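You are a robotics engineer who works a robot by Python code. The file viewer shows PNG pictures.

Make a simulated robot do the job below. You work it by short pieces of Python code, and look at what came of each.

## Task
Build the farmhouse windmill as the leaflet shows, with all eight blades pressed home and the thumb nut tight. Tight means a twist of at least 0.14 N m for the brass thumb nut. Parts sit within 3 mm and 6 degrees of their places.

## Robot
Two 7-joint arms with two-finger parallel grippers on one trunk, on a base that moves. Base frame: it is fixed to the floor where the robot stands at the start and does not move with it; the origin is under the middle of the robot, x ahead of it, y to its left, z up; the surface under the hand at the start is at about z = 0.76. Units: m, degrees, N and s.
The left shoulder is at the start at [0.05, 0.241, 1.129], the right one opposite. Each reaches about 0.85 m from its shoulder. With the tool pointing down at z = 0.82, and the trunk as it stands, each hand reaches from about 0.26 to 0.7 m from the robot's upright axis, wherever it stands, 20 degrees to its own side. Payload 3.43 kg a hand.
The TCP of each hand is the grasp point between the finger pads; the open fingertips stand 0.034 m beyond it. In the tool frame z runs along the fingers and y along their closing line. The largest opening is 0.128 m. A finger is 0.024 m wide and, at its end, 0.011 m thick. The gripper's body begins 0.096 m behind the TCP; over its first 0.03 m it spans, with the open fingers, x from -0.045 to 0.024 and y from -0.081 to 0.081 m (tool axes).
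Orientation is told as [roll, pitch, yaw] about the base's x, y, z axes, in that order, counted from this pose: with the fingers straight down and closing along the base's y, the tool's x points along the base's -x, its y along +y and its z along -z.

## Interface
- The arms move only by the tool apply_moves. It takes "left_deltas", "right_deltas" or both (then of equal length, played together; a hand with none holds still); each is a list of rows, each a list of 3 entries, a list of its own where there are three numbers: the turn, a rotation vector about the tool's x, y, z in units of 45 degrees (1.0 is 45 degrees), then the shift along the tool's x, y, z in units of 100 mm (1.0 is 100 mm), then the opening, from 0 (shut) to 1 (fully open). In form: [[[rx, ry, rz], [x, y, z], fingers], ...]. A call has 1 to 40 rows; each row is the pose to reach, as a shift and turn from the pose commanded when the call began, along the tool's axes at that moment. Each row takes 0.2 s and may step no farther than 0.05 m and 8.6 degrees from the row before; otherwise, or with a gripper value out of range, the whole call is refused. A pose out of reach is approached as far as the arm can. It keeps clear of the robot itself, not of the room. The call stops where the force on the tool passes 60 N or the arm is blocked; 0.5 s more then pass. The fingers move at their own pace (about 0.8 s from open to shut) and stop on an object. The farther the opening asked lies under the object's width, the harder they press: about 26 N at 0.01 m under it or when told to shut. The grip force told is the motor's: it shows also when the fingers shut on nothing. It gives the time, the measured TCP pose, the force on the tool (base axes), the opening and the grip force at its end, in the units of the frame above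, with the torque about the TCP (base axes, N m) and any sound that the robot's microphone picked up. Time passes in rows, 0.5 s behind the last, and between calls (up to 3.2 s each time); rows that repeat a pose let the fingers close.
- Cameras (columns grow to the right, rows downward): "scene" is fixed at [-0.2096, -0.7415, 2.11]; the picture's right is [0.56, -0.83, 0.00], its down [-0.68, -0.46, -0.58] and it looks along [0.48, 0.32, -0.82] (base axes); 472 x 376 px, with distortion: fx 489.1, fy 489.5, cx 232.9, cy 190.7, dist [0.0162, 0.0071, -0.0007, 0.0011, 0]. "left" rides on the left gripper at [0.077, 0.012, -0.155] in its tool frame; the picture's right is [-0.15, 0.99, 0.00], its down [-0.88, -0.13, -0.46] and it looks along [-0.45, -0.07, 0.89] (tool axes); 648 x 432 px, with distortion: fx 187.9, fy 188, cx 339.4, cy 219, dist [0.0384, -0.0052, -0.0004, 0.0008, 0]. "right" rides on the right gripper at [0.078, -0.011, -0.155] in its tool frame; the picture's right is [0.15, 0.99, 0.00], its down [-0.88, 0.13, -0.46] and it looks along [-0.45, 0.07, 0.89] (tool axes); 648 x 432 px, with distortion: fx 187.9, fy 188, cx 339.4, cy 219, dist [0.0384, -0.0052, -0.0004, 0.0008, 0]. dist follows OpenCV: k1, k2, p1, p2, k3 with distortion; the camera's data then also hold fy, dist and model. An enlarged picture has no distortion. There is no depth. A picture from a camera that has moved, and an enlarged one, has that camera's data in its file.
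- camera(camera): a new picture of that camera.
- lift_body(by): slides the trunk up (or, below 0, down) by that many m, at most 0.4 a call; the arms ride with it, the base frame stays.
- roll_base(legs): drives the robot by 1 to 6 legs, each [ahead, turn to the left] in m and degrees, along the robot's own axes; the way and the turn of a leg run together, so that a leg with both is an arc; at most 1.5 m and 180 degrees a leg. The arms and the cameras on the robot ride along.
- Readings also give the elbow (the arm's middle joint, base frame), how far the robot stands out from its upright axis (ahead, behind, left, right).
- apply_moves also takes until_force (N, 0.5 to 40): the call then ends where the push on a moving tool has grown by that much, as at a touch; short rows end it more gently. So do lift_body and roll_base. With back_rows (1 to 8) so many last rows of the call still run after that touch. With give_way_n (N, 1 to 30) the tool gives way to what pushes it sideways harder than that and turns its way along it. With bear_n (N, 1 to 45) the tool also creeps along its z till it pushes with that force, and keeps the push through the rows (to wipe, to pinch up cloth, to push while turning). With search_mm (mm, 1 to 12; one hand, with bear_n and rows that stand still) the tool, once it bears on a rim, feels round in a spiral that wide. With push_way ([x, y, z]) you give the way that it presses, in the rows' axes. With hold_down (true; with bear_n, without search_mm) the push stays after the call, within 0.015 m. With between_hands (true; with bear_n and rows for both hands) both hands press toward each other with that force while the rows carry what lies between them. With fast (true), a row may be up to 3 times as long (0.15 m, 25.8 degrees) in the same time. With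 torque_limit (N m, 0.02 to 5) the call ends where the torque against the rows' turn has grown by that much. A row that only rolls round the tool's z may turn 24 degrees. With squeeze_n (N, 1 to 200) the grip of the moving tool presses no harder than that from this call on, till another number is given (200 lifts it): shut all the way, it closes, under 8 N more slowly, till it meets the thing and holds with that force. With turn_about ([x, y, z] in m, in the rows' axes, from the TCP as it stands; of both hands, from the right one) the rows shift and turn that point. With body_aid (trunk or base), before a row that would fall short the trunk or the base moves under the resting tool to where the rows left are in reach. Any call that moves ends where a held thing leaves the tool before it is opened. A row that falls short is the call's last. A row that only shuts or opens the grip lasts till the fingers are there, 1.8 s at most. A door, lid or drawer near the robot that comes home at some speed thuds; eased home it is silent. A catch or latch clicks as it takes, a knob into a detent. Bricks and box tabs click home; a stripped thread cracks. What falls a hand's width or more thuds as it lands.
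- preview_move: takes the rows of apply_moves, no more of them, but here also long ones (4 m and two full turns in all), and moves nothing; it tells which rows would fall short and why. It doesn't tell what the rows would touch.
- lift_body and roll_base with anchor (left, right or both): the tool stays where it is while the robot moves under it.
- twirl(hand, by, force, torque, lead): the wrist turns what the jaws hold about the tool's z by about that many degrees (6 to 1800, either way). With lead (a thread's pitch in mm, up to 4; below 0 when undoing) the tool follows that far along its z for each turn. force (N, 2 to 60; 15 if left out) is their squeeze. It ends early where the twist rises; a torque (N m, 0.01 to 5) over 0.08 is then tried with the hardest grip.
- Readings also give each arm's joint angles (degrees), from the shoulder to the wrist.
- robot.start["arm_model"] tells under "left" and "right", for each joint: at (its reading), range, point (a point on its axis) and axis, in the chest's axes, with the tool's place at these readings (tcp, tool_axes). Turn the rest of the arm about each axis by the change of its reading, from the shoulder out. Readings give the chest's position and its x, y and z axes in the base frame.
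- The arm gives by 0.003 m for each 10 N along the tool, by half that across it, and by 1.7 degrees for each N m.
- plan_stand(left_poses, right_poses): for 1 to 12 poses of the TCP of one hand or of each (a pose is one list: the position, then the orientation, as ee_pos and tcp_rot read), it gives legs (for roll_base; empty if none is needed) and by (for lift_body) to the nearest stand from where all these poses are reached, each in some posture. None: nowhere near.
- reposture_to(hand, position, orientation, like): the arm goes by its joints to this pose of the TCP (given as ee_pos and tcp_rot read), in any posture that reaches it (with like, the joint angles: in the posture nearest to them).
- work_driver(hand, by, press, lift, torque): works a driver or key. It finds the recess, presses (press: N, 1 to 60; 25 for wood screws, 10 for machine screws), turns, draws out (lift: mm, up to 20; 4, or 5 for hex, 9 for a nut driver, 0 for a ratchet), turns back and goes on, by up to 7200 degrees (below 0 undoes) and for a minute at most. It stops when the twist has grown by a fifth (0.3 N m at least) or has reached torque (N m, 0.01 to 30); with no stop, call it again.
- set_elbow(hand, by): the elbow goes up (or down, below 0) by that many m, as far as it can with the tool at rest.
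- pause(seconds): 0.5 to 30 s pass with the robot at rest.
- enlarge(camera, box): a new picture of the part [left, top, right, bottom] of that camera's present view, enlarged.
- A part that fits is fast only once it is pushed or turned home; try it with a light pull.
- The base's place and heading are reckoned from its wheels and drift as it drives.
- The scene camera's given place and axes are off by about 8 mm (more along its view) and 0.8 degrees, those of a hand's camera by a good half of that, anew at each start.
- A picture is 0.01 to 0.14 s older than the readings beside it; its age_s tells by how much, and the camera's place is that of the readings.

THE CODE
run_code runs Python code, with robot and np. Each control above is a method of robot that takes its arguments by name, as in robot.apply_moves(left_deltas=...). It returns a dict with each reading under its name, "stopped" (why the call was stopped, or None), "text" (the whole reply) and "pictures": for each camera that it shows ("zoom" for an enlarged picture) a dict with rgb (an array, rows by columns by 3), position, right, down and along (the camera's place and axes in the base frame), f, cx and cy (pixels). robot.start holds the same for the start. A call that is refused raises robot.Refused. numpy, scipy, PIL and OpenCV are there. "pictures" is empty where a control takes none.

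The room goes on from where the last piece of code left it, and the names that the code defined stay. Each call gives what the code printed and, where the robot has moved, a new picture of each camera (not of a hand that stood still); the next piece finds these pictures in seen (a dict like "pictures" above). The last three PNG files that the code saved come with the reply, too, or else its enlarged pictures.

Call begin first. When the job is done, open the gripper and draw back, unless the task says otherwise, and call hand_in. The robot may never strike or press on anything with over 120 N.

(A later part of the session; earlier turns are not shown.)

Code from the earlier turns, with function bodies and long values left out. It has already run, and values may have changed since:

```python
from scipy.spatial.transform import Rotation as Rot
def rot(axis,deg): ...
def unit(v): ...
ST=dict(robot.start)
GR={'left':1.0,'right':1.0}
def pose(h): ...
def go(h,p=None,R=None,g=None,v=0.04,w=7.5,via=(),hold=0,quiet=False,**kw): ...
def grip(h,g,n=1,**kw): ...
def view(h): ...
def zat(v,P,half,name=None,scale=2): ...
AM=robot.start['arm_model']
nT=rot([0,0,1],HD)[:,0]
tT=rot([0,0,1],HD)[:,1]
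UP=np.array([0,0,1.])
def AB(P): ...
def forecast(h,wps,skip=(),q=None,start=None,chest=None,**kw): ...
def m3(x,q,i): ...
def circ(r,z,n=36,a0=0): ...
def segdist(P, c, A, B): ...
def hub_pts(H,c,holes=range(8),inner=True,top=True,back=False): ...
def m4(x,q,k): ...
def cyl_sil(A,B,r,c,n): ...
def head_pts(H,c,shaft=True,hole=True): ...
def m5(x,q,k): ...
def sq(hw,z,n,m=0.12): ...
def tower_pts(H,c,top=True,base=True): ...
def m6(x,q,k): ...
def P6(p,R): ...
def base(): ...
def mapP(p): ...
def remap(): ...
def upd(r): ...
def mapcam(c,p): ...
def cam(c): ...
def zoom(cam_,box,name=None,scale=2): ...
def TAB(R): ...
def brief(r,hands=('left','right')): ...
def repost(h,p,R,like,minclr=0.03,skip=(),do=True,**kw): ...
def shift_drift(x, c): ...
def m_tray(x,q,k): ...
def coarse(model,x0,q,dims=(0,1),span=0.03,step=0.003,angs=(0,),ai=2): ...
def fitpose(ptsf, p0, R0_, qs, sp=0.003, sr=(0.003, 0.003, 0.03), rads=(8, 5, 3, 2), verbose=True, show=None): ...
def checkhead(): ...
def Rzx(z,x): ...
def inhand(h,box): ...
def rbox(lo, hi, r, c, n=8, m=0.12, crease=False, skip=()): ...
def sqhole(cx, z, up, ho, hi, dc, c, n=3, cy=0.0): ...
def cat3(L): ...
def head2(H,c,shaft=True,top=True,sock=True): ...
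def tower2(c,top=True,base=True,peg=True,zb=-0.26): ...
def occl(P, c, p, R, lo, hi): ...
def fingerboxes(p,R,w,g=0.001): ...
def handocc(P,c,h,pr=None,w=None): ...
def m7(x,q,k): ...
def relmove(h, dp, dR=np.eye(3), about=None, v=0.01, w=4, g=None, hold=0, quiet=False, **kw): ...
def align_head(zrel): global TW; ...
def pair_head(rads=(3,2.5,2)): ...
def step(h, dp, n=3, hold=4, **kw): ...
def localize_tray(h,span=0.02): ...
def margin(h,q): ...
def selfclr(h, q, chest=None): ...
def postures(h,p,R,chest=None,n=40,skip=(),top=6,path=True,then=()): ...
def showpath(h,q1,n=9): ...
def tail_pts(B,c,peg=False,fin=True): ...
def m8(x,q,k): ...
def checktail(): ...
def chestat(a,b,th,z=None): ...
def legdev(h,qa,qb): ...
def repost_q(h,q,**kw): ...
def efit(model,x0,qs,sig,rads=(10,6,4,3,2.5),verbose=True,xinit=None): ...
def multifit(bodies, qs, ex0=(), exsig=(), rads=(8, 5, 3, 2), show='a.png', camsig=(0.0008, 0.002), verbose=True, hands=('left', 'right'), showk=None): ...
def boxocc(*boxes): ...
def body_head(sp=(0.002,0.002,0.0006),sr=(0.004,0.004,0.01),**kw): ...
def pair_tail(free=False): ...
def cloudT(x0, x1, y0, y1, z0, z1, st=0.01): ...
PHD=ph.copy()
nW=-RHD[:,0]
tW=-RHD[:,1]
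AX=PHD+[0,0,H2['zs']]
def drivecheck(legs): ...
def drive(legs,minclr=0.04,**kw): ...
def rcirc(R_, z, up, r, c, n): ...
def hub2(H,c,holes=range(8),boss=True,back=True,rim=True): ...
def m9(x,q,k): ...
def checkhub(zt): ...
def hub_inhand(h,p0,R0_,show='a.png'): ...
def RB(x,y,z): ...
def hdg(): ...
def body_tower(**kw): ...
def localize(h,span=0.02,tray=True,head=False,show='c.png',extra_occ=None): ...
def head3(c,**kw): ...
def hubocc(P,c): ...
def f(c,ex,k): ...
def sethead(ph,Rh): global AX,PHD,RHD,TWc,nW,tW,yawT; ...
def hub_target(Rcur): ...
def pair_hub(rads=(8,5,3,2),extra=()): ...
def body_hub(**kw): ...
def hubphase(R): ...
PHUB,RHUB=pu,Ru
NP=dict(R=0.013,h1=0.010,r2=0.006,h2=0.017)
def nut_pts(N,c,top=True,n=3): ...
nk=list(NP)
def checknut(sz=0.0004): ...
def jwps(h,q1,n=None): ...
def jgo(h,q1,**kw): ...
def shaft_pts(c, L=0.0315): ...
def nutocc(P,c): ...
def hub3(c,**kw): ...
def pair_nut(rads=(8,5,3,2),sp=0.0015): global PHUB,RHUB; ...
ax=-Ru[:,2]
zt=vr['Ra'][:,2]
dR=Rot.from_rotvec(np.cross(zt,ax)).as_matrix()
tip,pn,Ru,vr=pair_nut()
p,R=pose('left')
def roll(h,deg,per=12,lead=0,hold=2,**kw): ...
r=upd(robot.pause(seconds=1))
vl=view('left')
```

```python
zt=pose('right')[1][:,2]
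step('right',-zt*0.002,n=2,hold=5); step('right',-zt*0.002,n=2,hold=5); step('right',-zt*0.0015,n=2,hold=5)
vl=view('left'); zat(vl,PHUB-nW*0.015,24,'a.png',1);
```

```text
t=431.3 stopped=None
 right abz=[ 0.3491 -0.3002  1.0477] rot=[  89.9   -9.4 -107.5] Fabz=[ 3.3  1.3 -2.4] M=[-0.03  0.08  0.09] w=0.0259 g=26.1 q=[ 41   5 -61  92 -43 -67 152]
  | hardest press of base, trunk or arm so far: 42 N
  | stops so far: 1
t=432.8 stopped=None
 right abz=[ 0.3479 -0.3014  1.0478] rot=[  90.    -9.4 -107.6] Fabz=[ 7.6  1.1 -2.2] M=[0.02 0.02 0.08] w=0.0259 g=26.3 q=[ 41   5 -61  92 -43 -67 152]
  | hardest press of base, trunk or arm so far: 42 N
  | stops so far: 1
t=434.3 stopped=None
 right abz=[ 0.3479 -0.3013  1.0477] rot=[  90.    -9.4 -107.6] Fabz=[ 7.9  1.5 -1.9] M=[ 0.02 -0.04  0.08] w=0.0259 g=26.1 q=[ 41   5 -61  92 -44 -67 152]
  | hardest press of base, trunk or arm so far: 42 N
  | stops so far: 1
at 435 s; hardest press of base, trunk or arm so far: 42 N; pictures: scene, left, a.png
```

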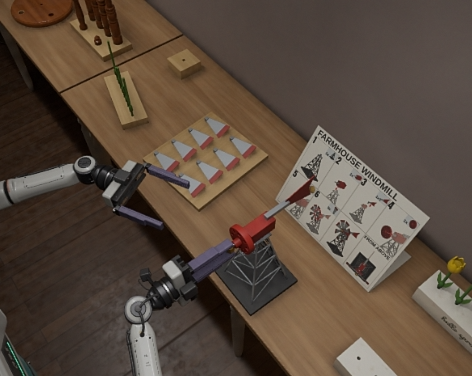

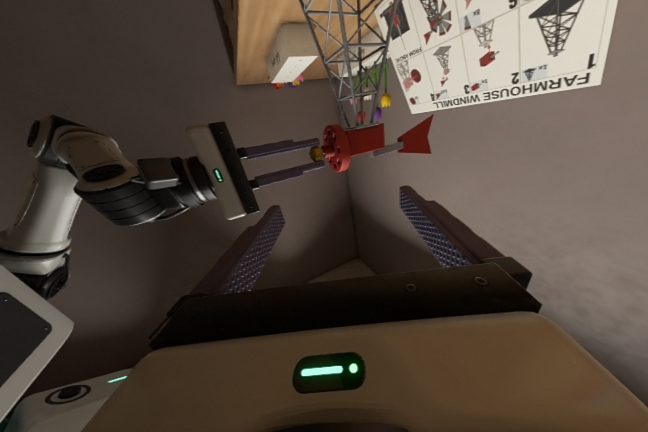

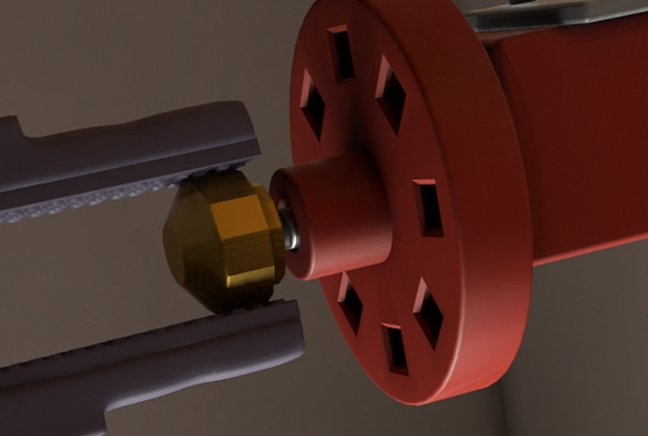

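```python
_brief=brief
def brief(r,hands=('left','right')):
    r2=dict(r); r2['text']='\n'.join(l for l in r['text'].split('\n') if not (l.startswith('hardest press of base, trunk or arm so far: 42 N') or l=='stops so far: 1')); _brief(r2,hands)
step('right',zt*0.0042,n=3,hold=5)
grip('right',0.36,2)
step('right',-zt*0.035,n=4,hold=0)
roll('right',-140,per=8)
r=upd(robot.set_elbow(hand='right',by=0.17)); brief(r,('right',)); print(AB(ST['right_elbow']))
```

```text
t=436.6 stopped=None
 right abz=[ 0.3478 -0.3005  1.0489] rot=[  90.    -9.3 -107.9] Fabz=[ 1.7 -0.  -1.3] M=[-0.04  0.08 -0.06] w=0.0259 g=26.2 q=[ 41   4 -61  92 -44 -67 152]
t=437.6 stopped=None
 right abz=[ 0.3474 -0.2992  1.0484] rot=[  90.    -9.3 -107.9] Fabz=[-0.6  0.2  0. ] M=[-0.01 -0.01 -0.03] w=0.0456 g=0.1 q=[ 41   4 -61  92 -44 -67 152]
t=438.9 stopped=None
 right abz=[ 0.3132 -0.3003  1.05  ] rot=[  90.    -9.3 -107.9] Fabz=[0.2 0.8 0.5] M=[ 0.01 -0.01 -0.02] w=0.0456 g=0.1 q=[ 38   6 -63  99 -45 -72 150]
t=442.9 stopped=None
 right abz=[ 0.3127 -0.3007  1.0494] rot=[-90.  -30.4  72.7] Fabz=[ 0.2 -0.6  0.8] M=[0.01 0.01 0.03] w=0.0456 g=0.1 q=[ 69  12 -97  99 -22 -89  38]
t=444.5 stopped=None
 right abz=[ 0.3127 -0.3012  1.0496] rot=[-90.1 -30.7  72.6] Fabz=[-0.5 -0.3 -1. ] M=[-0.01 -0.    0.02] w=0.0456 g=0.1 q=[ 105   -5 -135  100   14  -93   78]
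[ 0.072  -0.5128  1.2661]
at 445 s; hardest press of base, trunk or arm so far: 42 N; pictures: scene, right, left
```

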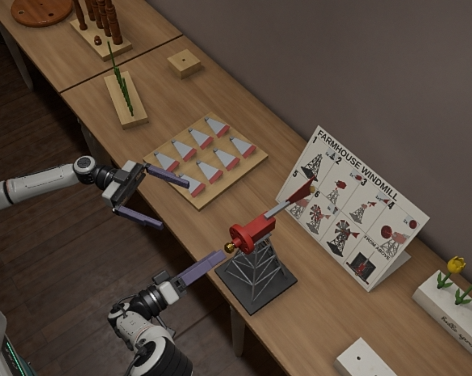

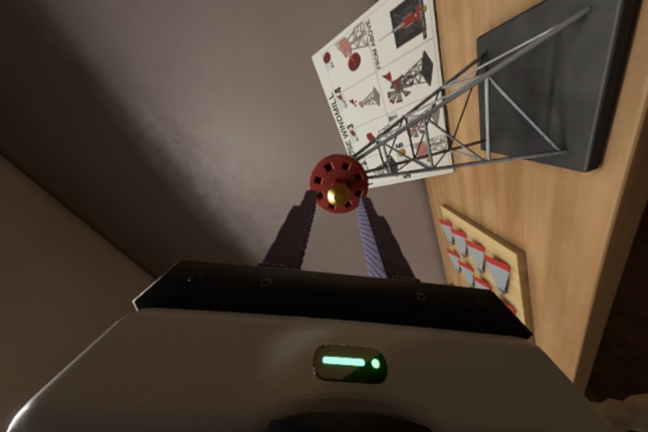

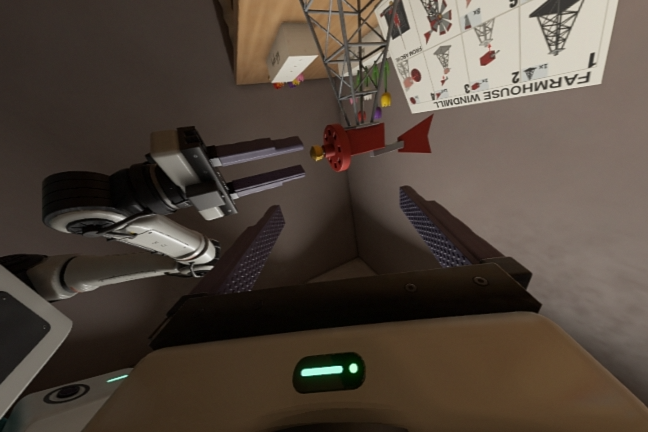

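```python
r=upd(robot.set_elbow(hand='right',by=-0.12)); brief(r,('right',))
roll('right',-75,per=8); print(AB(ST['right_elbow']))
def fit_nut_on(free=False,rads=(8,5,3,2)):
    global PHUB,RHUB,NG,NPH
    vr=view('right'); vl=view('left')
    qs=[zat(vr,PHUB-nW*0.01,46),zat(vl,PHUB-nW*0.012,28)]
    def f(c,ex,k):
        N=dict(NP); N['R'],N['h1'],N['r2'],N['h2']=ex[2:6]; Rz=rot([0,0,1],np.degrees(ex[1])); o=np.array([0,0,ex[0]])+RHUB.T@UP*0.00025
        A=hub3(c,holes=range(8) if unit(c)[2]>0.3 else ()); B=nut_pts(N,Rz.T@(c-o),top=k==0)
        UA=A[2]&~nutocc((A[0]-o)@Rz,Rz.T@(c-o))
        return cat3([(A[0],A[1],UA),(B[0]@Rz.T+o,B[1]@Rz.T,B[2])])
    hb=body_hub(sp=0.0015,sr=np.array([0.015,0.015,0.1]),f=f)
    ((pu,Ru),),ex=multifit([hb],qs,[NG,NPH]+[NP[k] for k in nk],[0.002,0.3]+[0.001 if free else 1e-6]*4,rads=rads,camsig=(0.0015,0.003))
    PHUB,RHUB=pu,Ru; NG,NPH=ex[:2]; NP.update(dict(zip(nk,ex[2:])))
    pn=pu+Ru[:,2]*NG+UP*0.00025; e=vr['Ra'].T@(pn-vr['pa'])
    print('prism base from hub face %.2f mm'%(NG*1000),ex[2:]*1000,'nut in tool',e*1000,'axis in tool deg',np.degrees(vr['Ra'].T@Ru[:,2])[:2],'hub',AB(pu),'phase',hubphase(Ru))
    return e,vr,Ru
NG=0.0295; NPH=0.0
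e,vr,Ru=fit_nut_on(True,rads=(16,12,8,5,3,2))
```

```text
t=445.9 stopped=None
 right abz=[ 0.3125 -0.3004  1.049 ] rot=[-89.9 -30.5  72.5] Fabz=[0.6 0.2 0.1] M=[-0.02 -0.02 -0.01] w=0.0456 g=0.1 q=[  80   10 -108  100  -13  -93   48]
t=448.3 stopped=None
 right abz=[ 0.3128 -0.302   1.0498] rot=[-89.9  44.7  72.5] Fabz=[-0.4  0.8 -0.2] M=[-0.02  0.02  0.  ] w=0.0456 g=0.1 q=[  98    0 -127   99    6  -94   -7]
[ 0.0783 -0.5369  1.2343]
fit ['181/188 med0.21 in157', '168/183 med0.14 in156']
prism base from hub face 24.78 mm [13.4383 12.349   5.9566 18.3349] nut in tool [-1.703   0.0288 69.7629] axis in tool deg [0.6677 0.788 ] hub [ 0.4072 -0.2995  1.0481] phase -131.2303997391181
at 449 s; hardest press of base, trunk or arm so far: 42 N; pictures: scene, right, left, a.png
```

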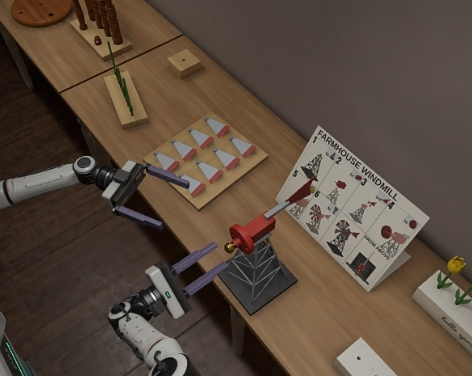

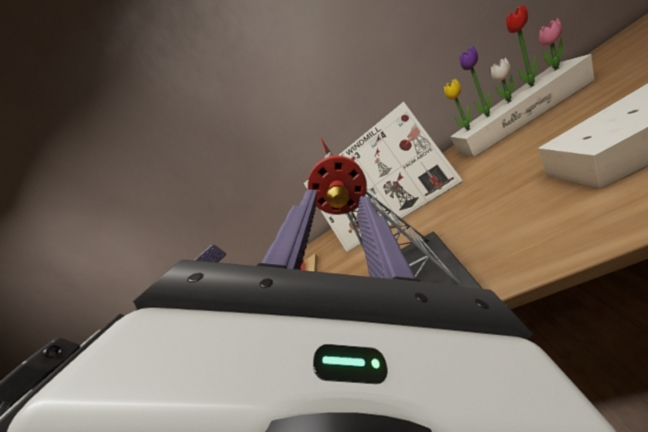

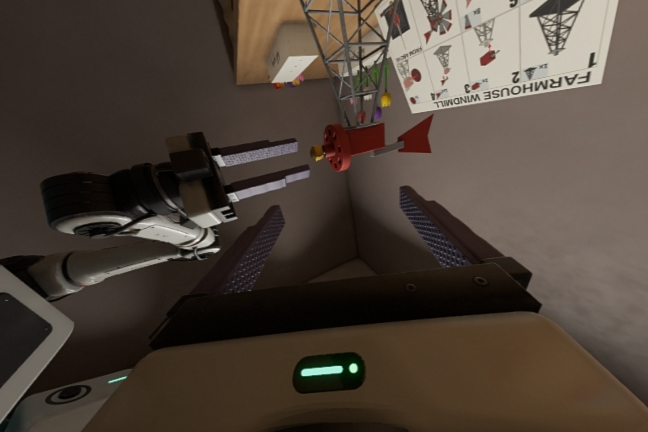

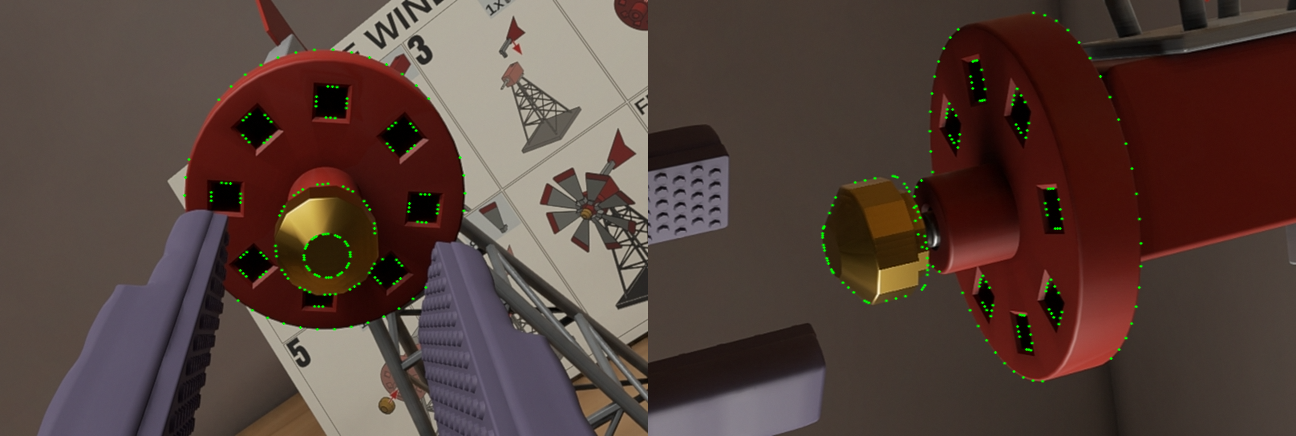

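```python
NP.update(R=0.01344,h1=0.010,r2=0.006,h2=0.016); NG=0.0271
e,vr,Ru=fit_nut_on(rads=(4,3,2))
def centre_on_nut(zt_=0.0325,tol=0.0004):
    global e,vr,Ru
    for i in range(4):
        d_=e-[0,0,zt_]; ax=-Ru[:,2]; dR=Rot.from_rotvec(np.cross(vr['Ra'][:,2],ax))
        if np.linalg.norm(d_[:2])<tol and abs(d_[2])<0.001 and dR.magnitude()<0.01: break
        relmove('right',vr['Ra']@d_,dR.as_matrix(),about=vr['pa']+vr['Ra']@[0,0,zt_],v=0.005,hold=3,quiet=True)
        e,vr,Ru=fit_nut_on(rads=(6,4,3,2))
centre_on_nut()
def twirl(by,torque,force=12):
    r=upd(robot.twirl(hand='right',by=by,force=force,torque=torque,lead=1.25)); brief(r,('right',)); print(AB(ST['right_elbow'])); GR['right']=ST['right_gripper_width']/0.128; return r
r=twirl(240,0.07)
```

```text
fit ['186/190 med0.25 in171', '88/185 med0.53 in52']
prism base from hub face 26.47 mm [13.44 10.    6.   16.  ] nut in tool [-1.7367  0.1083 67.6925] axis in tool deg [0.4131 0.8739] hub [ 0.4069 -0.2998  1.048 ] phase -131.28134078656595
fit ['164/164 med0.20 in153', '168/174 med0.15 in165']
prism base from hub face 27.10 mm [13.4401 10.      6.     16.    ] nut in tool [ 0.1553  0.606  32.8716] axis in tool deg [ 0.2937 -0.108 ] hub [ 0.4071 -0.2995  1.0486] phase -131.25093124707365
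fit ['163/164 med0.19 in153', '169/173 med0.16 in165']
prism base from hub face 27.08 mm [13.4401 10.      5.9999 16.    ] nut in tool [ 0.0166  0.195  32.4691] axis in tool deg [0.0355 0.0848] hub [ 0.4067 -0.2995  1.0483] phase -131.1459603415717
t=473.0 stopped=None
 right abz=[ 0.3487 -0.2991  1.0488] rot=[-90.2 -15.7  73.6] Fabz=[0.7 0.5 0. ] M=[-0.02  0.    0.01] w=0.0411 g=0.1 q=[ 63  12 -87  92 -27 -79  17]
  | fingers rolled: 240.0
  | strokes: 3
[ 0.0439 -0.5958  1.062 ]
at 473 s; hardest press of base, trunk or arm so far: 42 N; pictures: scene, right, a.png
```

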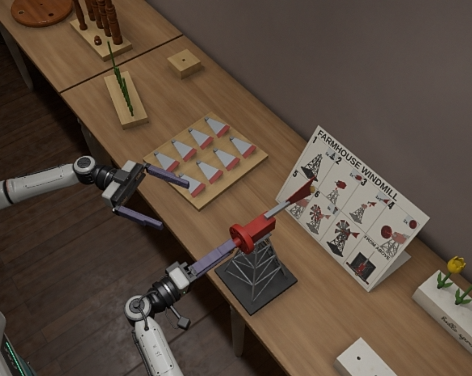

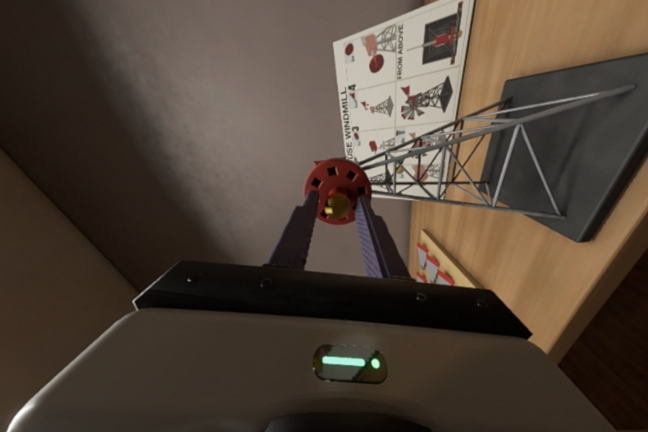

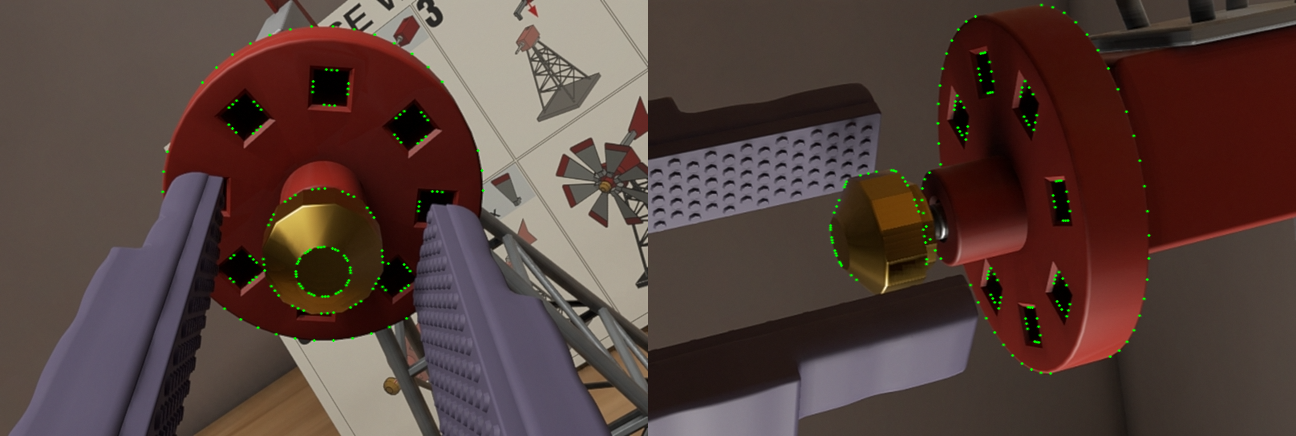

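```python
def reset_wrist():
    R=pose('right')[1]; ang=np.degrees(np.arctan2(R[:,0]@-tW,R[:,0]@UP))
    if abs(ang-30)>5: 
        n=int(np.ceil(abs(30-ang)/8)); rows=[[[0,0,(30-ang)*(i+1)/n/45],[0,0,0],0.34] for i in range(n)]; upd(robot.apply_moves(right_deltas=rows)); GR['right']=0.34
    dz=1.22-ST['right_elbow'][2]
    if abs(dz)>0.03: upd(robot.set_elbow(hand='right',by=float(dz)))
    print('reset: was',round(ang),'elbow',AB(ST['right_elbow']),np.round(ST['right_joint angles']))
reset_wrist(); NG-=0.0008
e,vr,Ru=fit_nut_on(rads=(8,5,3,2)); centre_on_nut()
r=twirl(270,0.07)
```

```text
reset: was 106 elbow [ 0.0825 -0.5453  1.2272] [  96.    1. -127.   92.    3.  -87.  -23.]
fit ['161/162 med0.18 in156', '155/156 med0.13 in153']
prism base from hub face 26.31 mm [13.4401 10.      5.9999 16.    ] nut in tool [-0.4337 -0.2328 32.2727] axis in tool deg [ 0.1116 -0.3392] hub [ 0.4069 -0.2985  1.0482] phase -130.70044823577575
fit ['160/163 med0.19 in150', '152/156 med0.14 in150']
prism base from hub face 26.31 mm [13.4402 10.      5.9999 16.    ] nut in tool [-0.4188  0.2388 33.0011] axis in tool deg [0.064  0.0811] hub [ 0.4074 -0.2981  1.0485] phase -130.6881290591369
fit ['159/163 med0.21 in150', '44/155 med0.71 in28']
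prism base from hub face 25.70 mm [13.4402 10.      5.9999 16.    ] nut in tool [ 0.4737 -0.1198 31.8167] axis in tool deg [-0.2423  0.1187] hub [ 0.4069 -0.2983  1.0484] phase -130.71596044810246
fit ['156/161 med0.21 in149', '152/152 med0.14 in148']
prism base from hub face 26.32 mm [13.4403 10.      5.9998 16.    ] nut in tool [ 0.469  -0.2233 32.9433] axis in tool deg [0.0781 0.0739] hub [ 0.4074 -0.2993  1.0476] phase -130.68882897789203
fit ['157/160 med0.20 in155', '155/157 med0.15 in150']
prism base from hub face 26.34 mm [13.4403 10.      5.9998 16.    ] nut in tool [-0.7481 -0.2508 32.2128] axis in tool deg [0.0972 0.0752] hub [ 0.4079 -0.298   1.0483] phase -130.7318487070399
t=502.8 stopped=None
 right abz=[ 0.3507 -0.3015  1.0478] rot=[-89.9 -29.9  73.1] Fabz=[-0.4 -0.1  0.3] M=[-0.03  0.    0.02] w=0.0413 g=0.0 q=[ 55  10 -78  92 -32 -75  25]
  | fingers rolled: 270.0
  | strokes: 3
[ 0.0253 -0.5877  1.0334]
at 503 s; hardest press of base, trunk or arm so far: 42 N; pictures: scene, right, a.png
```

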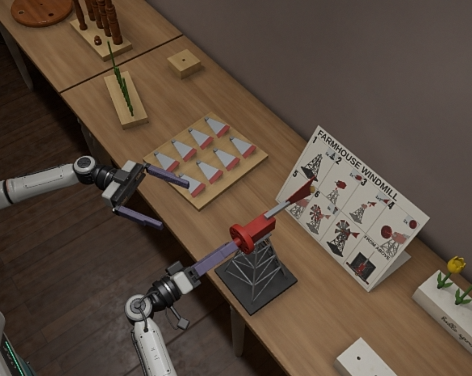

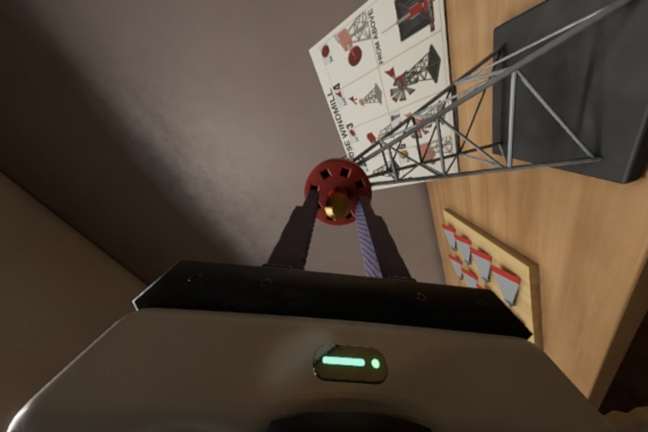

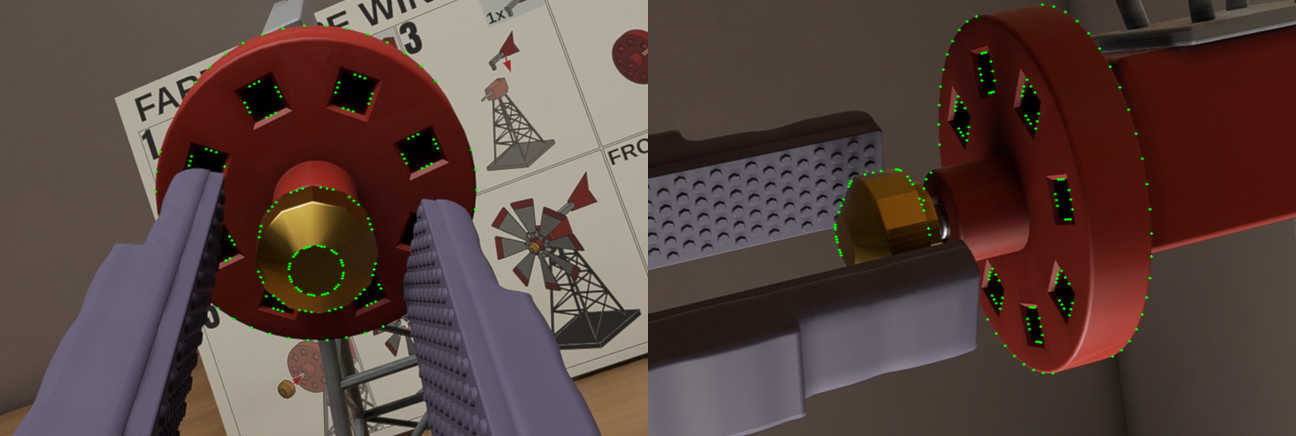

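```python
for i in range(3):
    reset_wrist(); NG-=0.0009
    e,vr,Ru=fit_nut_on(rads=(8,5,3,2)); centre_on_nut(tol=0.0009)
    r=twirl(270,0.07)
    if 'fingers rolled: 270' not in r['text']: break
```

```text
reset: was 120 elbow [ 0.0788 -0.5484  1.2186] [  94.    2. -125.   92.    1.  -86.  -25.]
fit ['159/165 med0.19 in149', '60/155 med0.82 in37']
prism base from hub face 25.33 mm [13.4403 10.      5.9998 16.    ] nut in tool [-0.5553  1.5687 32.4216] axis in tool deg [-0.2158 -0.2262] hub [ 0.4067 -0.2991  1.0481] phase -128.86978317480117
fit ['156/160 med0.20 in149', '149/152 med0.19 in146']
prism base from hub face 25.45 mm [13.4403 10.      5.9998 16.    ] nut in tool [-0.3907 -0.201  32.0956] axis in tool deg [0.114 0.214] hub [ 0.4082 -0.2994  1.0487] phase -128.8742783030672
t=527.5 stopped=None
 right abz=[ 0.3519 -0.2998  1.0479] rot=[-89.9 -30.3  73. ] Fabz=[-0.1  0.2 -0.1] M=[-0.01 -0.03 -0.01] w=0.0412 g=0.2 q=[ 54  10 -77  91 -34 -74  24]
  | fingers rolled: 270.0
  | strokes: 3
[ 0.0216 -0.5866  1.0279]
reset: was 120 elbow [ 0.0791 -0.5455  1.2238] [  96.    1. -126.   92.    3.  -86.  -24.]
fit ['154/161 med0.15 in147', '52/148 med0.93 in27']
prism base from hub face 24.54 mm [13.4404 10.      5.9997 16.    ] nut in tool [-1.2205  0.6426 31.8161] axis in tool deg [-0.0066  0.0714] hub [ 0.4076 -0.2977  1.0483] phase -128.6579349278371
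fit ['153/157 med0.20 in140', '50/150 med0.62 in36']
prism base from hub face 24.45 mm [13.4404 10.      5.9997 16.    ] nut in tool [-0.3843  0.1287 31.8167] axis in tool deg [-0.1091  0.0765] hub [ 0.4074 -0.2991  1.0474] phase -128.69122247025308
t=552.3 stopped=None
 right abz=[ 0.3521 -0.3011  1.0461] rot=[-90.  -30.   72.9] Fabz=[0.2 0.1 0.3] M=[ 0.04 -0.01  0.01] w=0.0416 g=0.1 q=[ 55  10 -78  91 -33 -75  25]
  | fingers rolled: 270.0
  | strokes: 3
[ 0.0289 -0.5897  1.0373]
reset: was 120 elbow [ 0.0796 -0.5485  1.2162] [  94.    2. -124.   91.    1.  -87.  -26.]
fit ['153/158 med0.19 in146', '142/148 med0.17 in139']
prism base from hub face 23.66 mm [13.4404 10.      5.9997 16.    ] nut in tool [-1.1623  0.109  32.0139] axis in tool deg [ 0.226  -0.1539] hub [ 0.4078 -0.2993  1.048 ] phase -129.87425949239872
fit ['162/165 med0.17 in157', '48/149 med0.58 in29']
prism base from hub face 23.72 mm [13.4405 10.      5.9997 16.    ] nut in tool [ 0.4021 -0.0588 32.8866] axis in tool deg [ 0.1798 -0.1738] hub [ 0.4079 -0.2985  1.0482] phase -129.87664487094884
t=573.7 stopped=the twist at the wrist rose to the torque asked for
 right abz=[ 0.351  -0.2999  1.0483] rot=[-90.2  15.9  73.1] Fabz=[ 0.4 -0.6 -0.1] M=[ 0.   -0.04  0.03] w=0.0412 g=0.0 q=[  77   10 -104   91  -16  -84    0]
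  | fingers rolled: 87.0
  | strokes: 3
  | stopped: the twist at the wrist rose to the torque asked for
[ 0.0719 -0.5888  1.1323]
at 574 s; hardest press of base, trunk or arm so far: 42 N; pictures: scene, right, a.png
```

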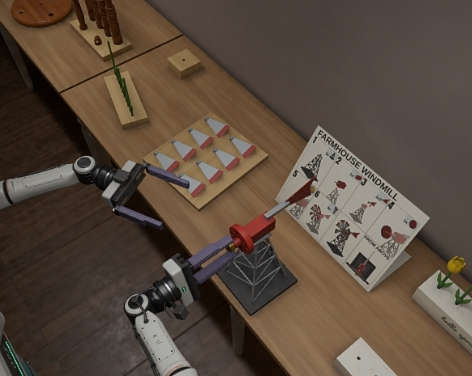

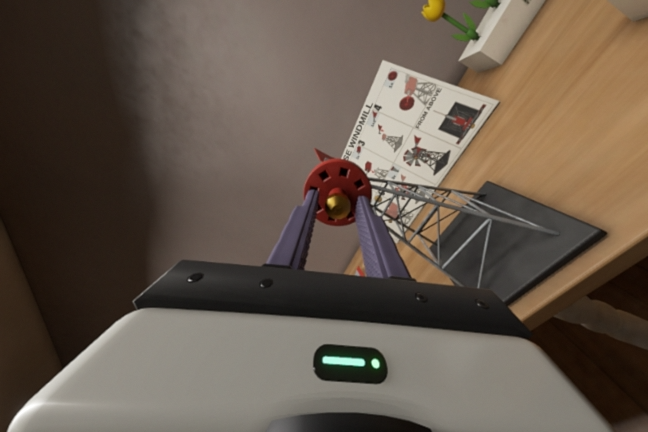

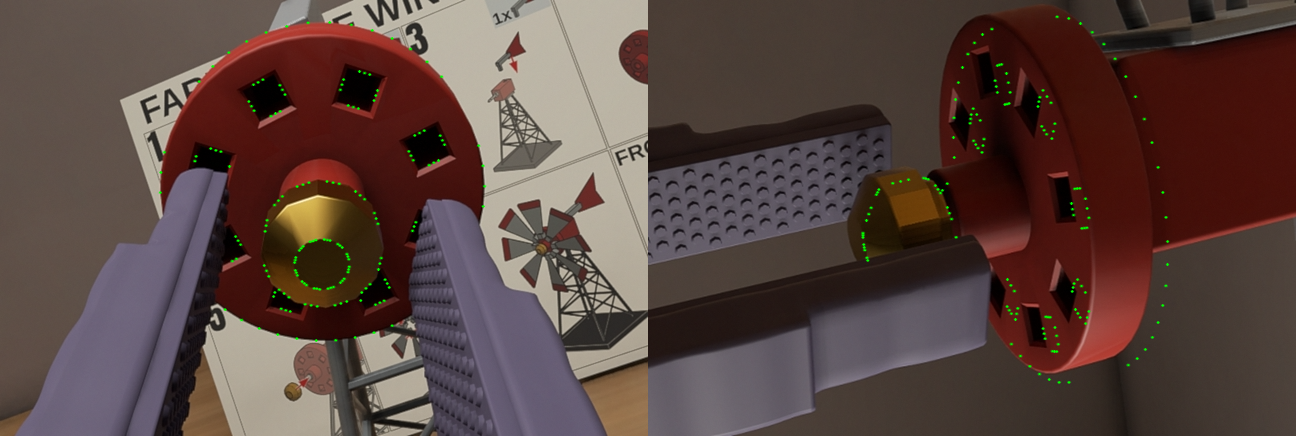

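```python
e,vr,Ru=fit_nut_on(rads=(14,10,6,3,2)); centre_on_nut(tol=0.0007)
zt=pose('right')[1][:,2]
upd(robot.pause(seconds=2)); M0=ST['right_moment']@zt; print('zero',M0)
def axM(sec=2):
    upd(robot.pause(seconds=sec)); return ST['right_moment']@zt
print([round(axM(1),3) for i in range(4)])
r=upd(robot.apply_moves(right_deltas=[[[0,0,0],[0,0,0],0.0]]*2,squeeze_n=200)); GR['right']=0; brief(r,('right',))
tot=0
for i in range(14):
    rows=[[[0,0,1.5/45],[0,0,0],0.0]]*6
    r=upd(robot.apply_moves(right_deltas=rows)); tot+=1.5
    m_=[ST['right_moment']@zt]+[axM(0.5) for k in range(3)]
    print(tot,np.round(m_,3),round(np.mean(m_),3),ST['right_gripper_width'],np.round(AB(ST['right_force']),1),[l for l in r['text'].split('\n') if 'sound' in l or 'crack' in l])
    if -np.mean(m_)>0.19: break
```

```text
fit ['157/158 med0.17 in152', '178/178 med0.19 in174']
prism base from hub face 23.33 mm [13.4405 10.      5.9996 16.    ] nut in tool [ 0.3457 -0.0988 32.6226] axis in tool deg [ 0.0209 -0.2954] hub [ 0.4078 -0.2994  1.0482] phase -125.02713805417703
zero 0.016674115265907244
[np.float64(0.032), np.float64(0.022), np.float64(-0.007), np.float64(0.022)]
t=581.7 stopped=None
 right abz=[ 0.351  -0.2999  1.0483] rot=[-90.2  15.9  73.1] Fabz=[-0.4  0.3 -0.5] M=[ 0.   -0.01  0.01] w=0.0259 g=25.4 q=[  77   10 -104   91  -16  -84    0]
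1.5 [-0.101 -0.069 -0.065 -0.071] -0.076 0.0259 [-2.4  0.5  0.8] []
3.0 [-0.125 -0.073 -0.072 -0.089] -0.09 0.0259 [ 0.2 -0.   1.5] []
4.5 [-0.121 -0.074 -0.07  -0.106] -0.093 0.0259 [-0.3  0.4  0.2] []
6.0 [-0.104 -0.117 -0.105 -0.127] -0.113 0.0259 [ 1.1  0.5 -0.4] []
7.5 [-0.144 -0.118 -0.114 -0.139] -0.129 0.0259 [-0.3  0.   0. ] []
9.0 [-0.14  -0.131 -0.129 -0.087] -0.122 0.0259 [-0.2  0.4  0.2] []
10.5 [-0.143 -0.124 -0.133 -0.174] -0.143 0.0257 [0.4 0.5 0.6] []
12.0 [-0.155 -0.126 -0.102 -0.147] -0.133 0.0257 [0.5 0.2 0.2] []
13.5 [-0.073 -0.069 -0.088 -0.077] -0.077 0.0257 [ 0.8 -0.1  0.6] []
15.0 [-0.082 -0.097 -0.124 -0.107] -0.103 0.0257 [0.4 1.1 0.5] []
16.5 [-0.154 -0.131 -0.191 -0.154] -0.158 0.0257 [ 0.2 -0.  -0.1] []
18.0 [-0.154 -0.149 -0.135 -0.155] -0.148 0.0257 [0.9 0.2 0.6] []
19.5 [-0.197 -0.152 -0.155 -0.153] -0.164 0.0257 [ 0.2 -0.6  0.8] []
21.0 [-0.199 -0.157 -0.163 -0.172] -0.173 0.0257 [-0.1 -0.   1.7] []
at 621 s; hardest press of base, trunk or arm so far: 42 N; pictures: scene, right, a.png
```

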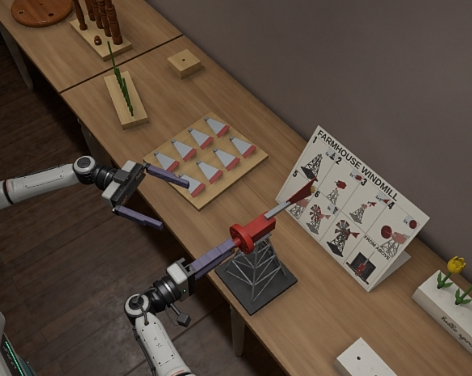

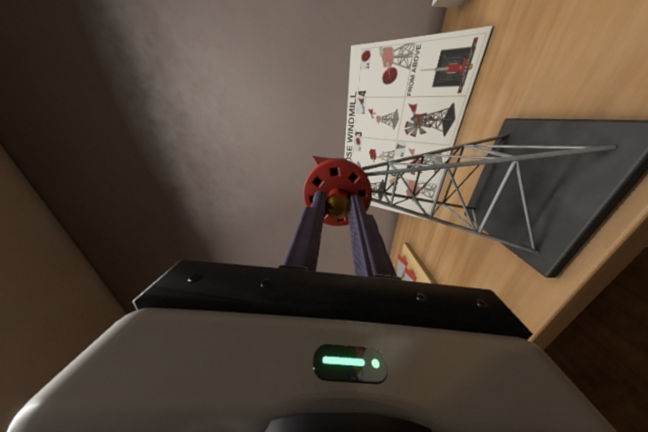

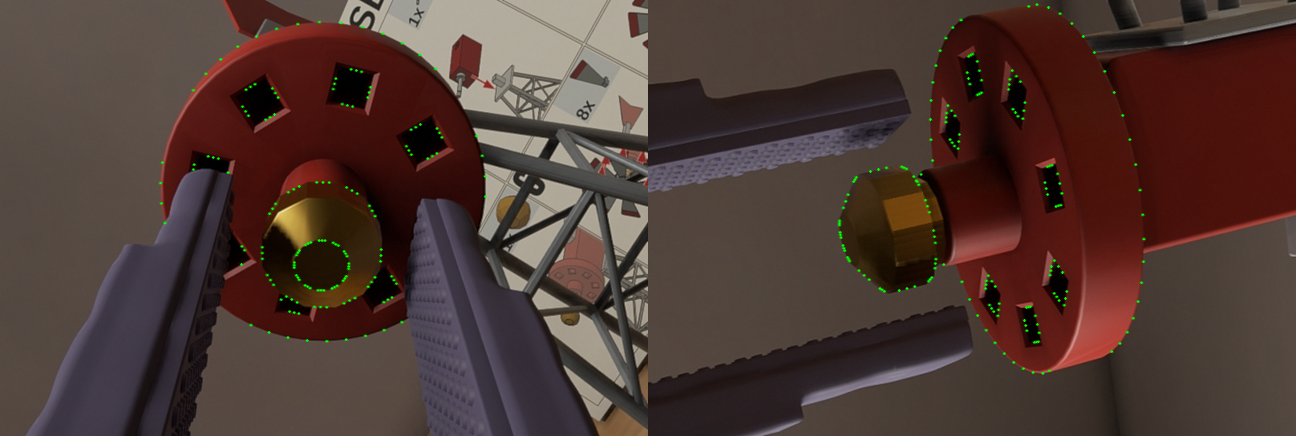

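```python
import inspect
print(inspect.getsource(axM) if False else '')
print(axM(1.0))
print({k:ST[k] for k in ST if k.startswith('right') and k!='right_pictures'})
print(GR)
import types
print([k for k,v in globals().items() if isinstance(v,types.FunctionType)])
```

```text
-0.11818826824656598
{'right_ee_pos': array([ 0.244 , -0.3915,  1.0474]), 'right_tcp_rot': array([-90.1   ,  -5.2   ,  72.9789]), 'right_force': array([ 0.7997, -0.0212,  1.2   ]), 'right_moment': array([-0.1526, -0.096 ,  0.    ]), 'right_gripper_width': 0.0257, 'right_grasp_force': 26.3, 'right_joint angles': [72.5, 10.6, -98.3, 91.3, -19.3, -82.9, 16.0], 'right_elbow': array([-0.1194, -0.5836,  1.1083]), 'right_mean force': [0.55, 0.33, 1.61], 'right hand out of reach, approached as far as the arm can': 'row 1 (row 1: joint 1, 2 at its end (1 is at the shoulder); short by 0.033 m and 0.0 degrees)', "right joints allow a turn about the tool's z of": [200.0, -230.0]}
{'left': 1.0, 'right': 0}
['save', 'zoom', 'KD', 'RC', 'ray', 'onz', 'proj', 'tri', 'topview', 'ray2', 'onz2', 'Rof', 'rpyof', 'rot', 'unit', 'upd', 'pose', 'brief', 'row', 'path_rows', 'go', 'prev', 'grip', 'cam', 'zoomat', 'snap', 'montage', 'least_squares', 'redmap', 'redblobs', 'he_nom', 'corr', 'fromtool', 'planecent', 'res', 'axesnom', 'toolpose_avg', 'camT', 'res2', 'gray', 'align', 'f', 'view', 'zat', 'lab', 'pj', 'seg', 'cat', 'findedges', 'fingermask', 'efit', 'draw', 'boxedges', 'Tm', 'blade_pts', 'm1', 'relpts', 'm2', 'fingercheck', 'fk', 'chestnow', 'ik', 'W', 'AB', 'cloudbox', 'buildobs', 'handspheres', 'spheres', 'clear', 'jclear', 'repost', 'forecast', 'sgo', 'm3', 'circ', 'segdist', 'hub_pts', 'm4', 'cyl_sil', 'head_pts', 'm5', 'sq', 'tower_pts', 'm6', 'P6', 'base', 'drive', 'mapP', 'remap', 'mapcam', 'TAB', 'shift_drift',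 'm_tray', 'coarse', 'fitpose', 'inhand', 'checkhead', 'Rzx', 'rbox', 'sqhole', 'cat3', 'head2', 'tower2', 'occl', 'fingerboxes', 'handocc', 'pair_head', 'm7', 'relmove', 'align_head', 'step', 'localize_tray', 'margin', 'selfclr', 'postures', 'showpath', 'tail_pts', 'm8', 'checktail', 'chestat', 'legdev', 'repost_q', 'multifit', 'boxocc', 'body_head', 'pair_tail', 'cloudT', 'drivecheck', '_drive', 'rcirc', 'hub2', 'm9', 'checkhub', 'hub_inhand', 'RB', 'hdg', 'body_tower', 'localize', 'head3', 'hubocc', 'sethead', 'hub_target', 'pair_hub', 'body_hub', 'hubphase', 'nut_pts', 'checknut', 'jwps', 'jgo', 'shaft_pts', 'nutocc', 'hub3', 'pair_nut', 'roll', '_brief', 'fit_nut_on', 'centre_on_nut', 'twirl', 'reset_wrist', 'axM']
at 622 s; hardest press of base, trunk or arm so far: 42 N; pictures: scene
```

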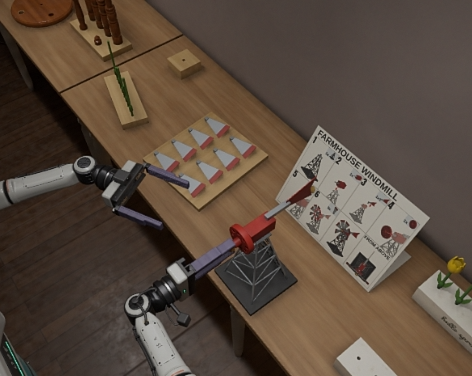

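```python
print(zt)
for i in range(6):
    r=robot.pause(seconds=1.0); upd(r)
    print(r['right_moment'], np.dot(ST['right_moment'],zt), r['right_force'])
print(r['text'])
```

```text
[ 0.957  -0.2901  0.0034]
[-0.07, 0.03, 0.03] -0.07534230672234823 [0.3, 0.7, 0.2]
[-0.06, 0.02, -0.03] -0.06325397274370986 [0.1, 0.1, 0.1]
[-0.09, 0.07, 0.02] -0.1052480489342436 [0.6, 0.1, -0.7]
[-0.08, 0.02, 0.05] -0.08227227406912162 [-0.5, -0.3, -0.6]
[-0.08, 0.02, 0.04] -0.08230584510575419 [0.4, 0.2, -0.4]
[-0.06, 0.04, 0.03] -0.0683451973023097 [0.4, 0.1, -0.4]
time: 627.9
left_ee_pos: [0.2882, -0.1976, 1.0836]
left_tcp_rot: [162.6, -89.9, 118.3]
left_force: [-0.4, -0.6, -0.6]
left_mean force: [-0.32, -0.03, 0.16]
left_moment: [-0.03, -0.01, -0.03]
left_gripper_width: 0.1273
left_grasp_force: 0.1
left_joint angles: [46.1, 56.2, -47.3, 82.6, 156.2, -45.3, -88.9]
left_elbow: [-0.0159, 0.1846, 1.0862]
right_ee_pos: [0.2703, -0.3941, 1.0474]
right_tcp_rot: [-90.1, -5.1, 74.5]
right_force: [0.4, 0.1, -0.4]
right_mean force: [-0.03, 0.1, 0.2]
right_moment: [-0.06, 0.04, 0.03]
right_gripper_width: 0.0257
right_grasp_force: 25.9
right_joint angles: [72.6, 10.6, -98.3, 91.4, -19.2, -82.9, 15.8]
right_elbow: [-0.0893, -0.5943, 1.1087]
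trunk travel left (down, up): [-0.377, 0.024]
robot x, y, heading: [-0.3381, -0.2303, -16.2]
stands out: [0.675, 0.28, 0.559, 0.335]
chest position: [-0.3384, -0.231, 1.2046]
chest axes: [[0.9596, -0.2813, 0.0], [0.2813, 0.9596, 0.0], [0.0, 0.0, 1.0]]
hardest press of base, trunk or arm so far: 42 N
stops so far: 1
at 628 s; hardest press of base, trunk or arm so far: 42 N; pictures: scene
```

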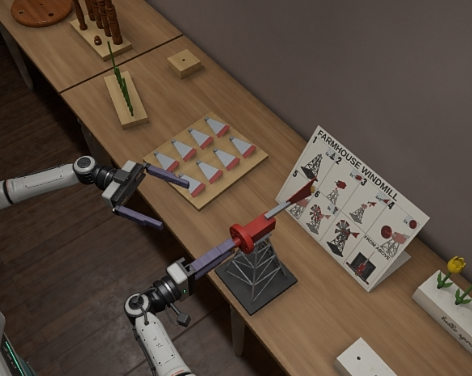

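```python
log=[]
for i in range(10):
    r=robot.apply_moves(right_deltas=[[[0,0,1.5/45],[0,0,0],0.0]]*3); upd(r)
    m=np.dot(ST['right_moment'],zt)
    log.append(m)
    print(i,round(m,3),r['right_force'],r['right_tcp_rot'],r['right_elbow'],r.get('stopped'),[l for l in r['text'].split('\n') if 'sound' in l or 'heard' in l])
    if m<-0.225 or r.get('stopped'): break
```

```text
0 -0.186 [0.9, 0.8, 0.3] [-89.9, -6.3, 74.6] [-0.0879, -0.5961, 1.1063] None []
1 -0.229 [-0.5, 0.2, 1.9] [-90.3, -7.8, 74.6] [-0.0917, -0.5957, 1.1082] None []
at 629 s; hardest press of base, trunk or arm so far: 42 N; pictures: scene
```

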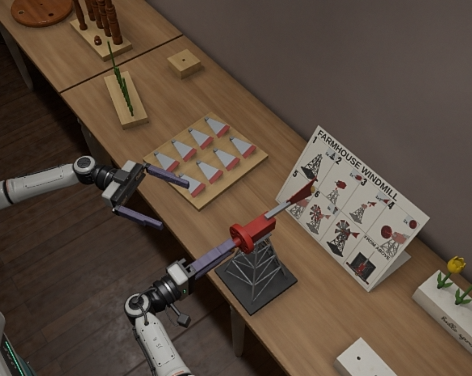

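```python
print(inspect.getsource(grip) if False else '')
r=robot.apply_moves(right_deltas=[[[0,0,0],[0,0,0],0.0]]*2); upd(r)
print(np.dot(ST['right_moment'],zt))
grip('right',0.40,4)
print(ST['right_gripper_width'],ST['right_force'],ST['right_moment'])
p,R=pose('right')
r=go('right',p-0.07*zt,R,g=0.40,v=0.06)
v=view('right'); vl=view('left')
zat(v,PHUB,0.07,'z1.png'); zat(vl,PHUB,0.09,'z2.png')
```

```text
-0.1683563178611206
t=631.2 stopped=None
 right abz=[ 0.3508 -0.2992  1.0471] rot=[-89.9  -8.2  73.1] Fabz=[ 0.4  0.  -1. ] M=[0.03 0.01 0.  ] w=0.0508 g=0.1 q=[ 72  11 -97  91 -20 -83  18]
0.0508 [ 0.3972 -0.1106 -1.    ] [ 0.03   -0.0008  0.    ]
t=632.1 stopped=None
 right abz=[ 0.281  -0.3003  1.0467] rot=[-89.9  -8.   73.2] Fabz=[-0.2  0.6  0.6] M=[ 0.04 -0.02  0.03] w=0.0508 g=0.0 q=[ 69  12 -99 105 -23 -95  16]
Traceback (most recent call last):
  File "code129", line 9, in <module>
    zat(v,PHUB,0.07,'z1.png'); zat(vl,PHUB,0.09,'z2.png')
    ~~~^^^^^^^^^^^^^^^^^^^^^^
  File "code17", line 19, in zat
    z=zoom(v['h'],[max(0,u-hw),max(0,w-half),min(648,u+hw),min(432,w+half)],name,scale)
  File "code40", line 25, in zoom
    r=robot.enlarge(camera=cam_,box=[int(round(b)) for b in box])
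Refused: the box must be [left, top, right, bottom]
at 633 s; hardest press of base, trunk or arm so far: 42 N; pictures: scene, right
```

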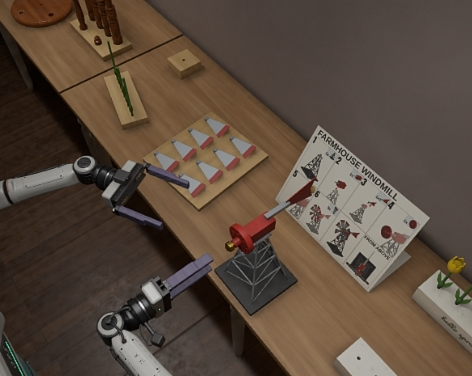

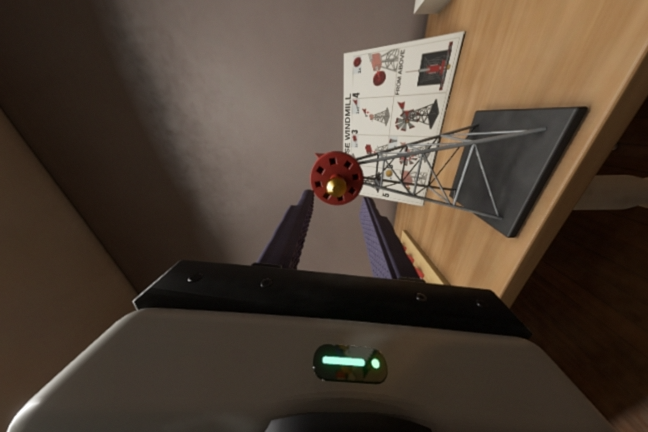

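```python
v=view('right'); vl=view('left')
zat(v,PHUB,45,'z1.png'); zat(vl,PHUB,60,'z2.png')
zoom('right',[335,25,475,215],'z3.png')
print(AM['left']['range'],AM['right']['range'])
print(AB(PHUB),AB(PHD),nW,tW,AB(AX), nT,tT)
```

```text
[[-66.0, 170.0], [-23.0, 147.0], [-147.0, 147.0], [2.0, 144.0], [-164.0, 164.0], [-115.0, 115.0], [-172.0, 172.0]] [[-66.0, 170.0], [-23.0, 147.0], [-147.0, 147.0], [2.0, 144.0], [-164.0, 164.0], [-115.0, 115.0], [-172.0, 172.0]]
[ 0.4078 -0.2994  1.0482] [ 0.4724 -0.3001  1.02  ] [ 0.9541 -0.2993  0.0068] [0.2993 0.9542 0.0033] [ 0.4722 -0.3002  1.0486] [ 0.9532 -0.3024  0.    ] [0.3024 0.9532 0.    ]
at 634 s; hardest press of base, trunk or arm so far: 42 N; pictures: scene, z1.png, z2.png, z3.png
```

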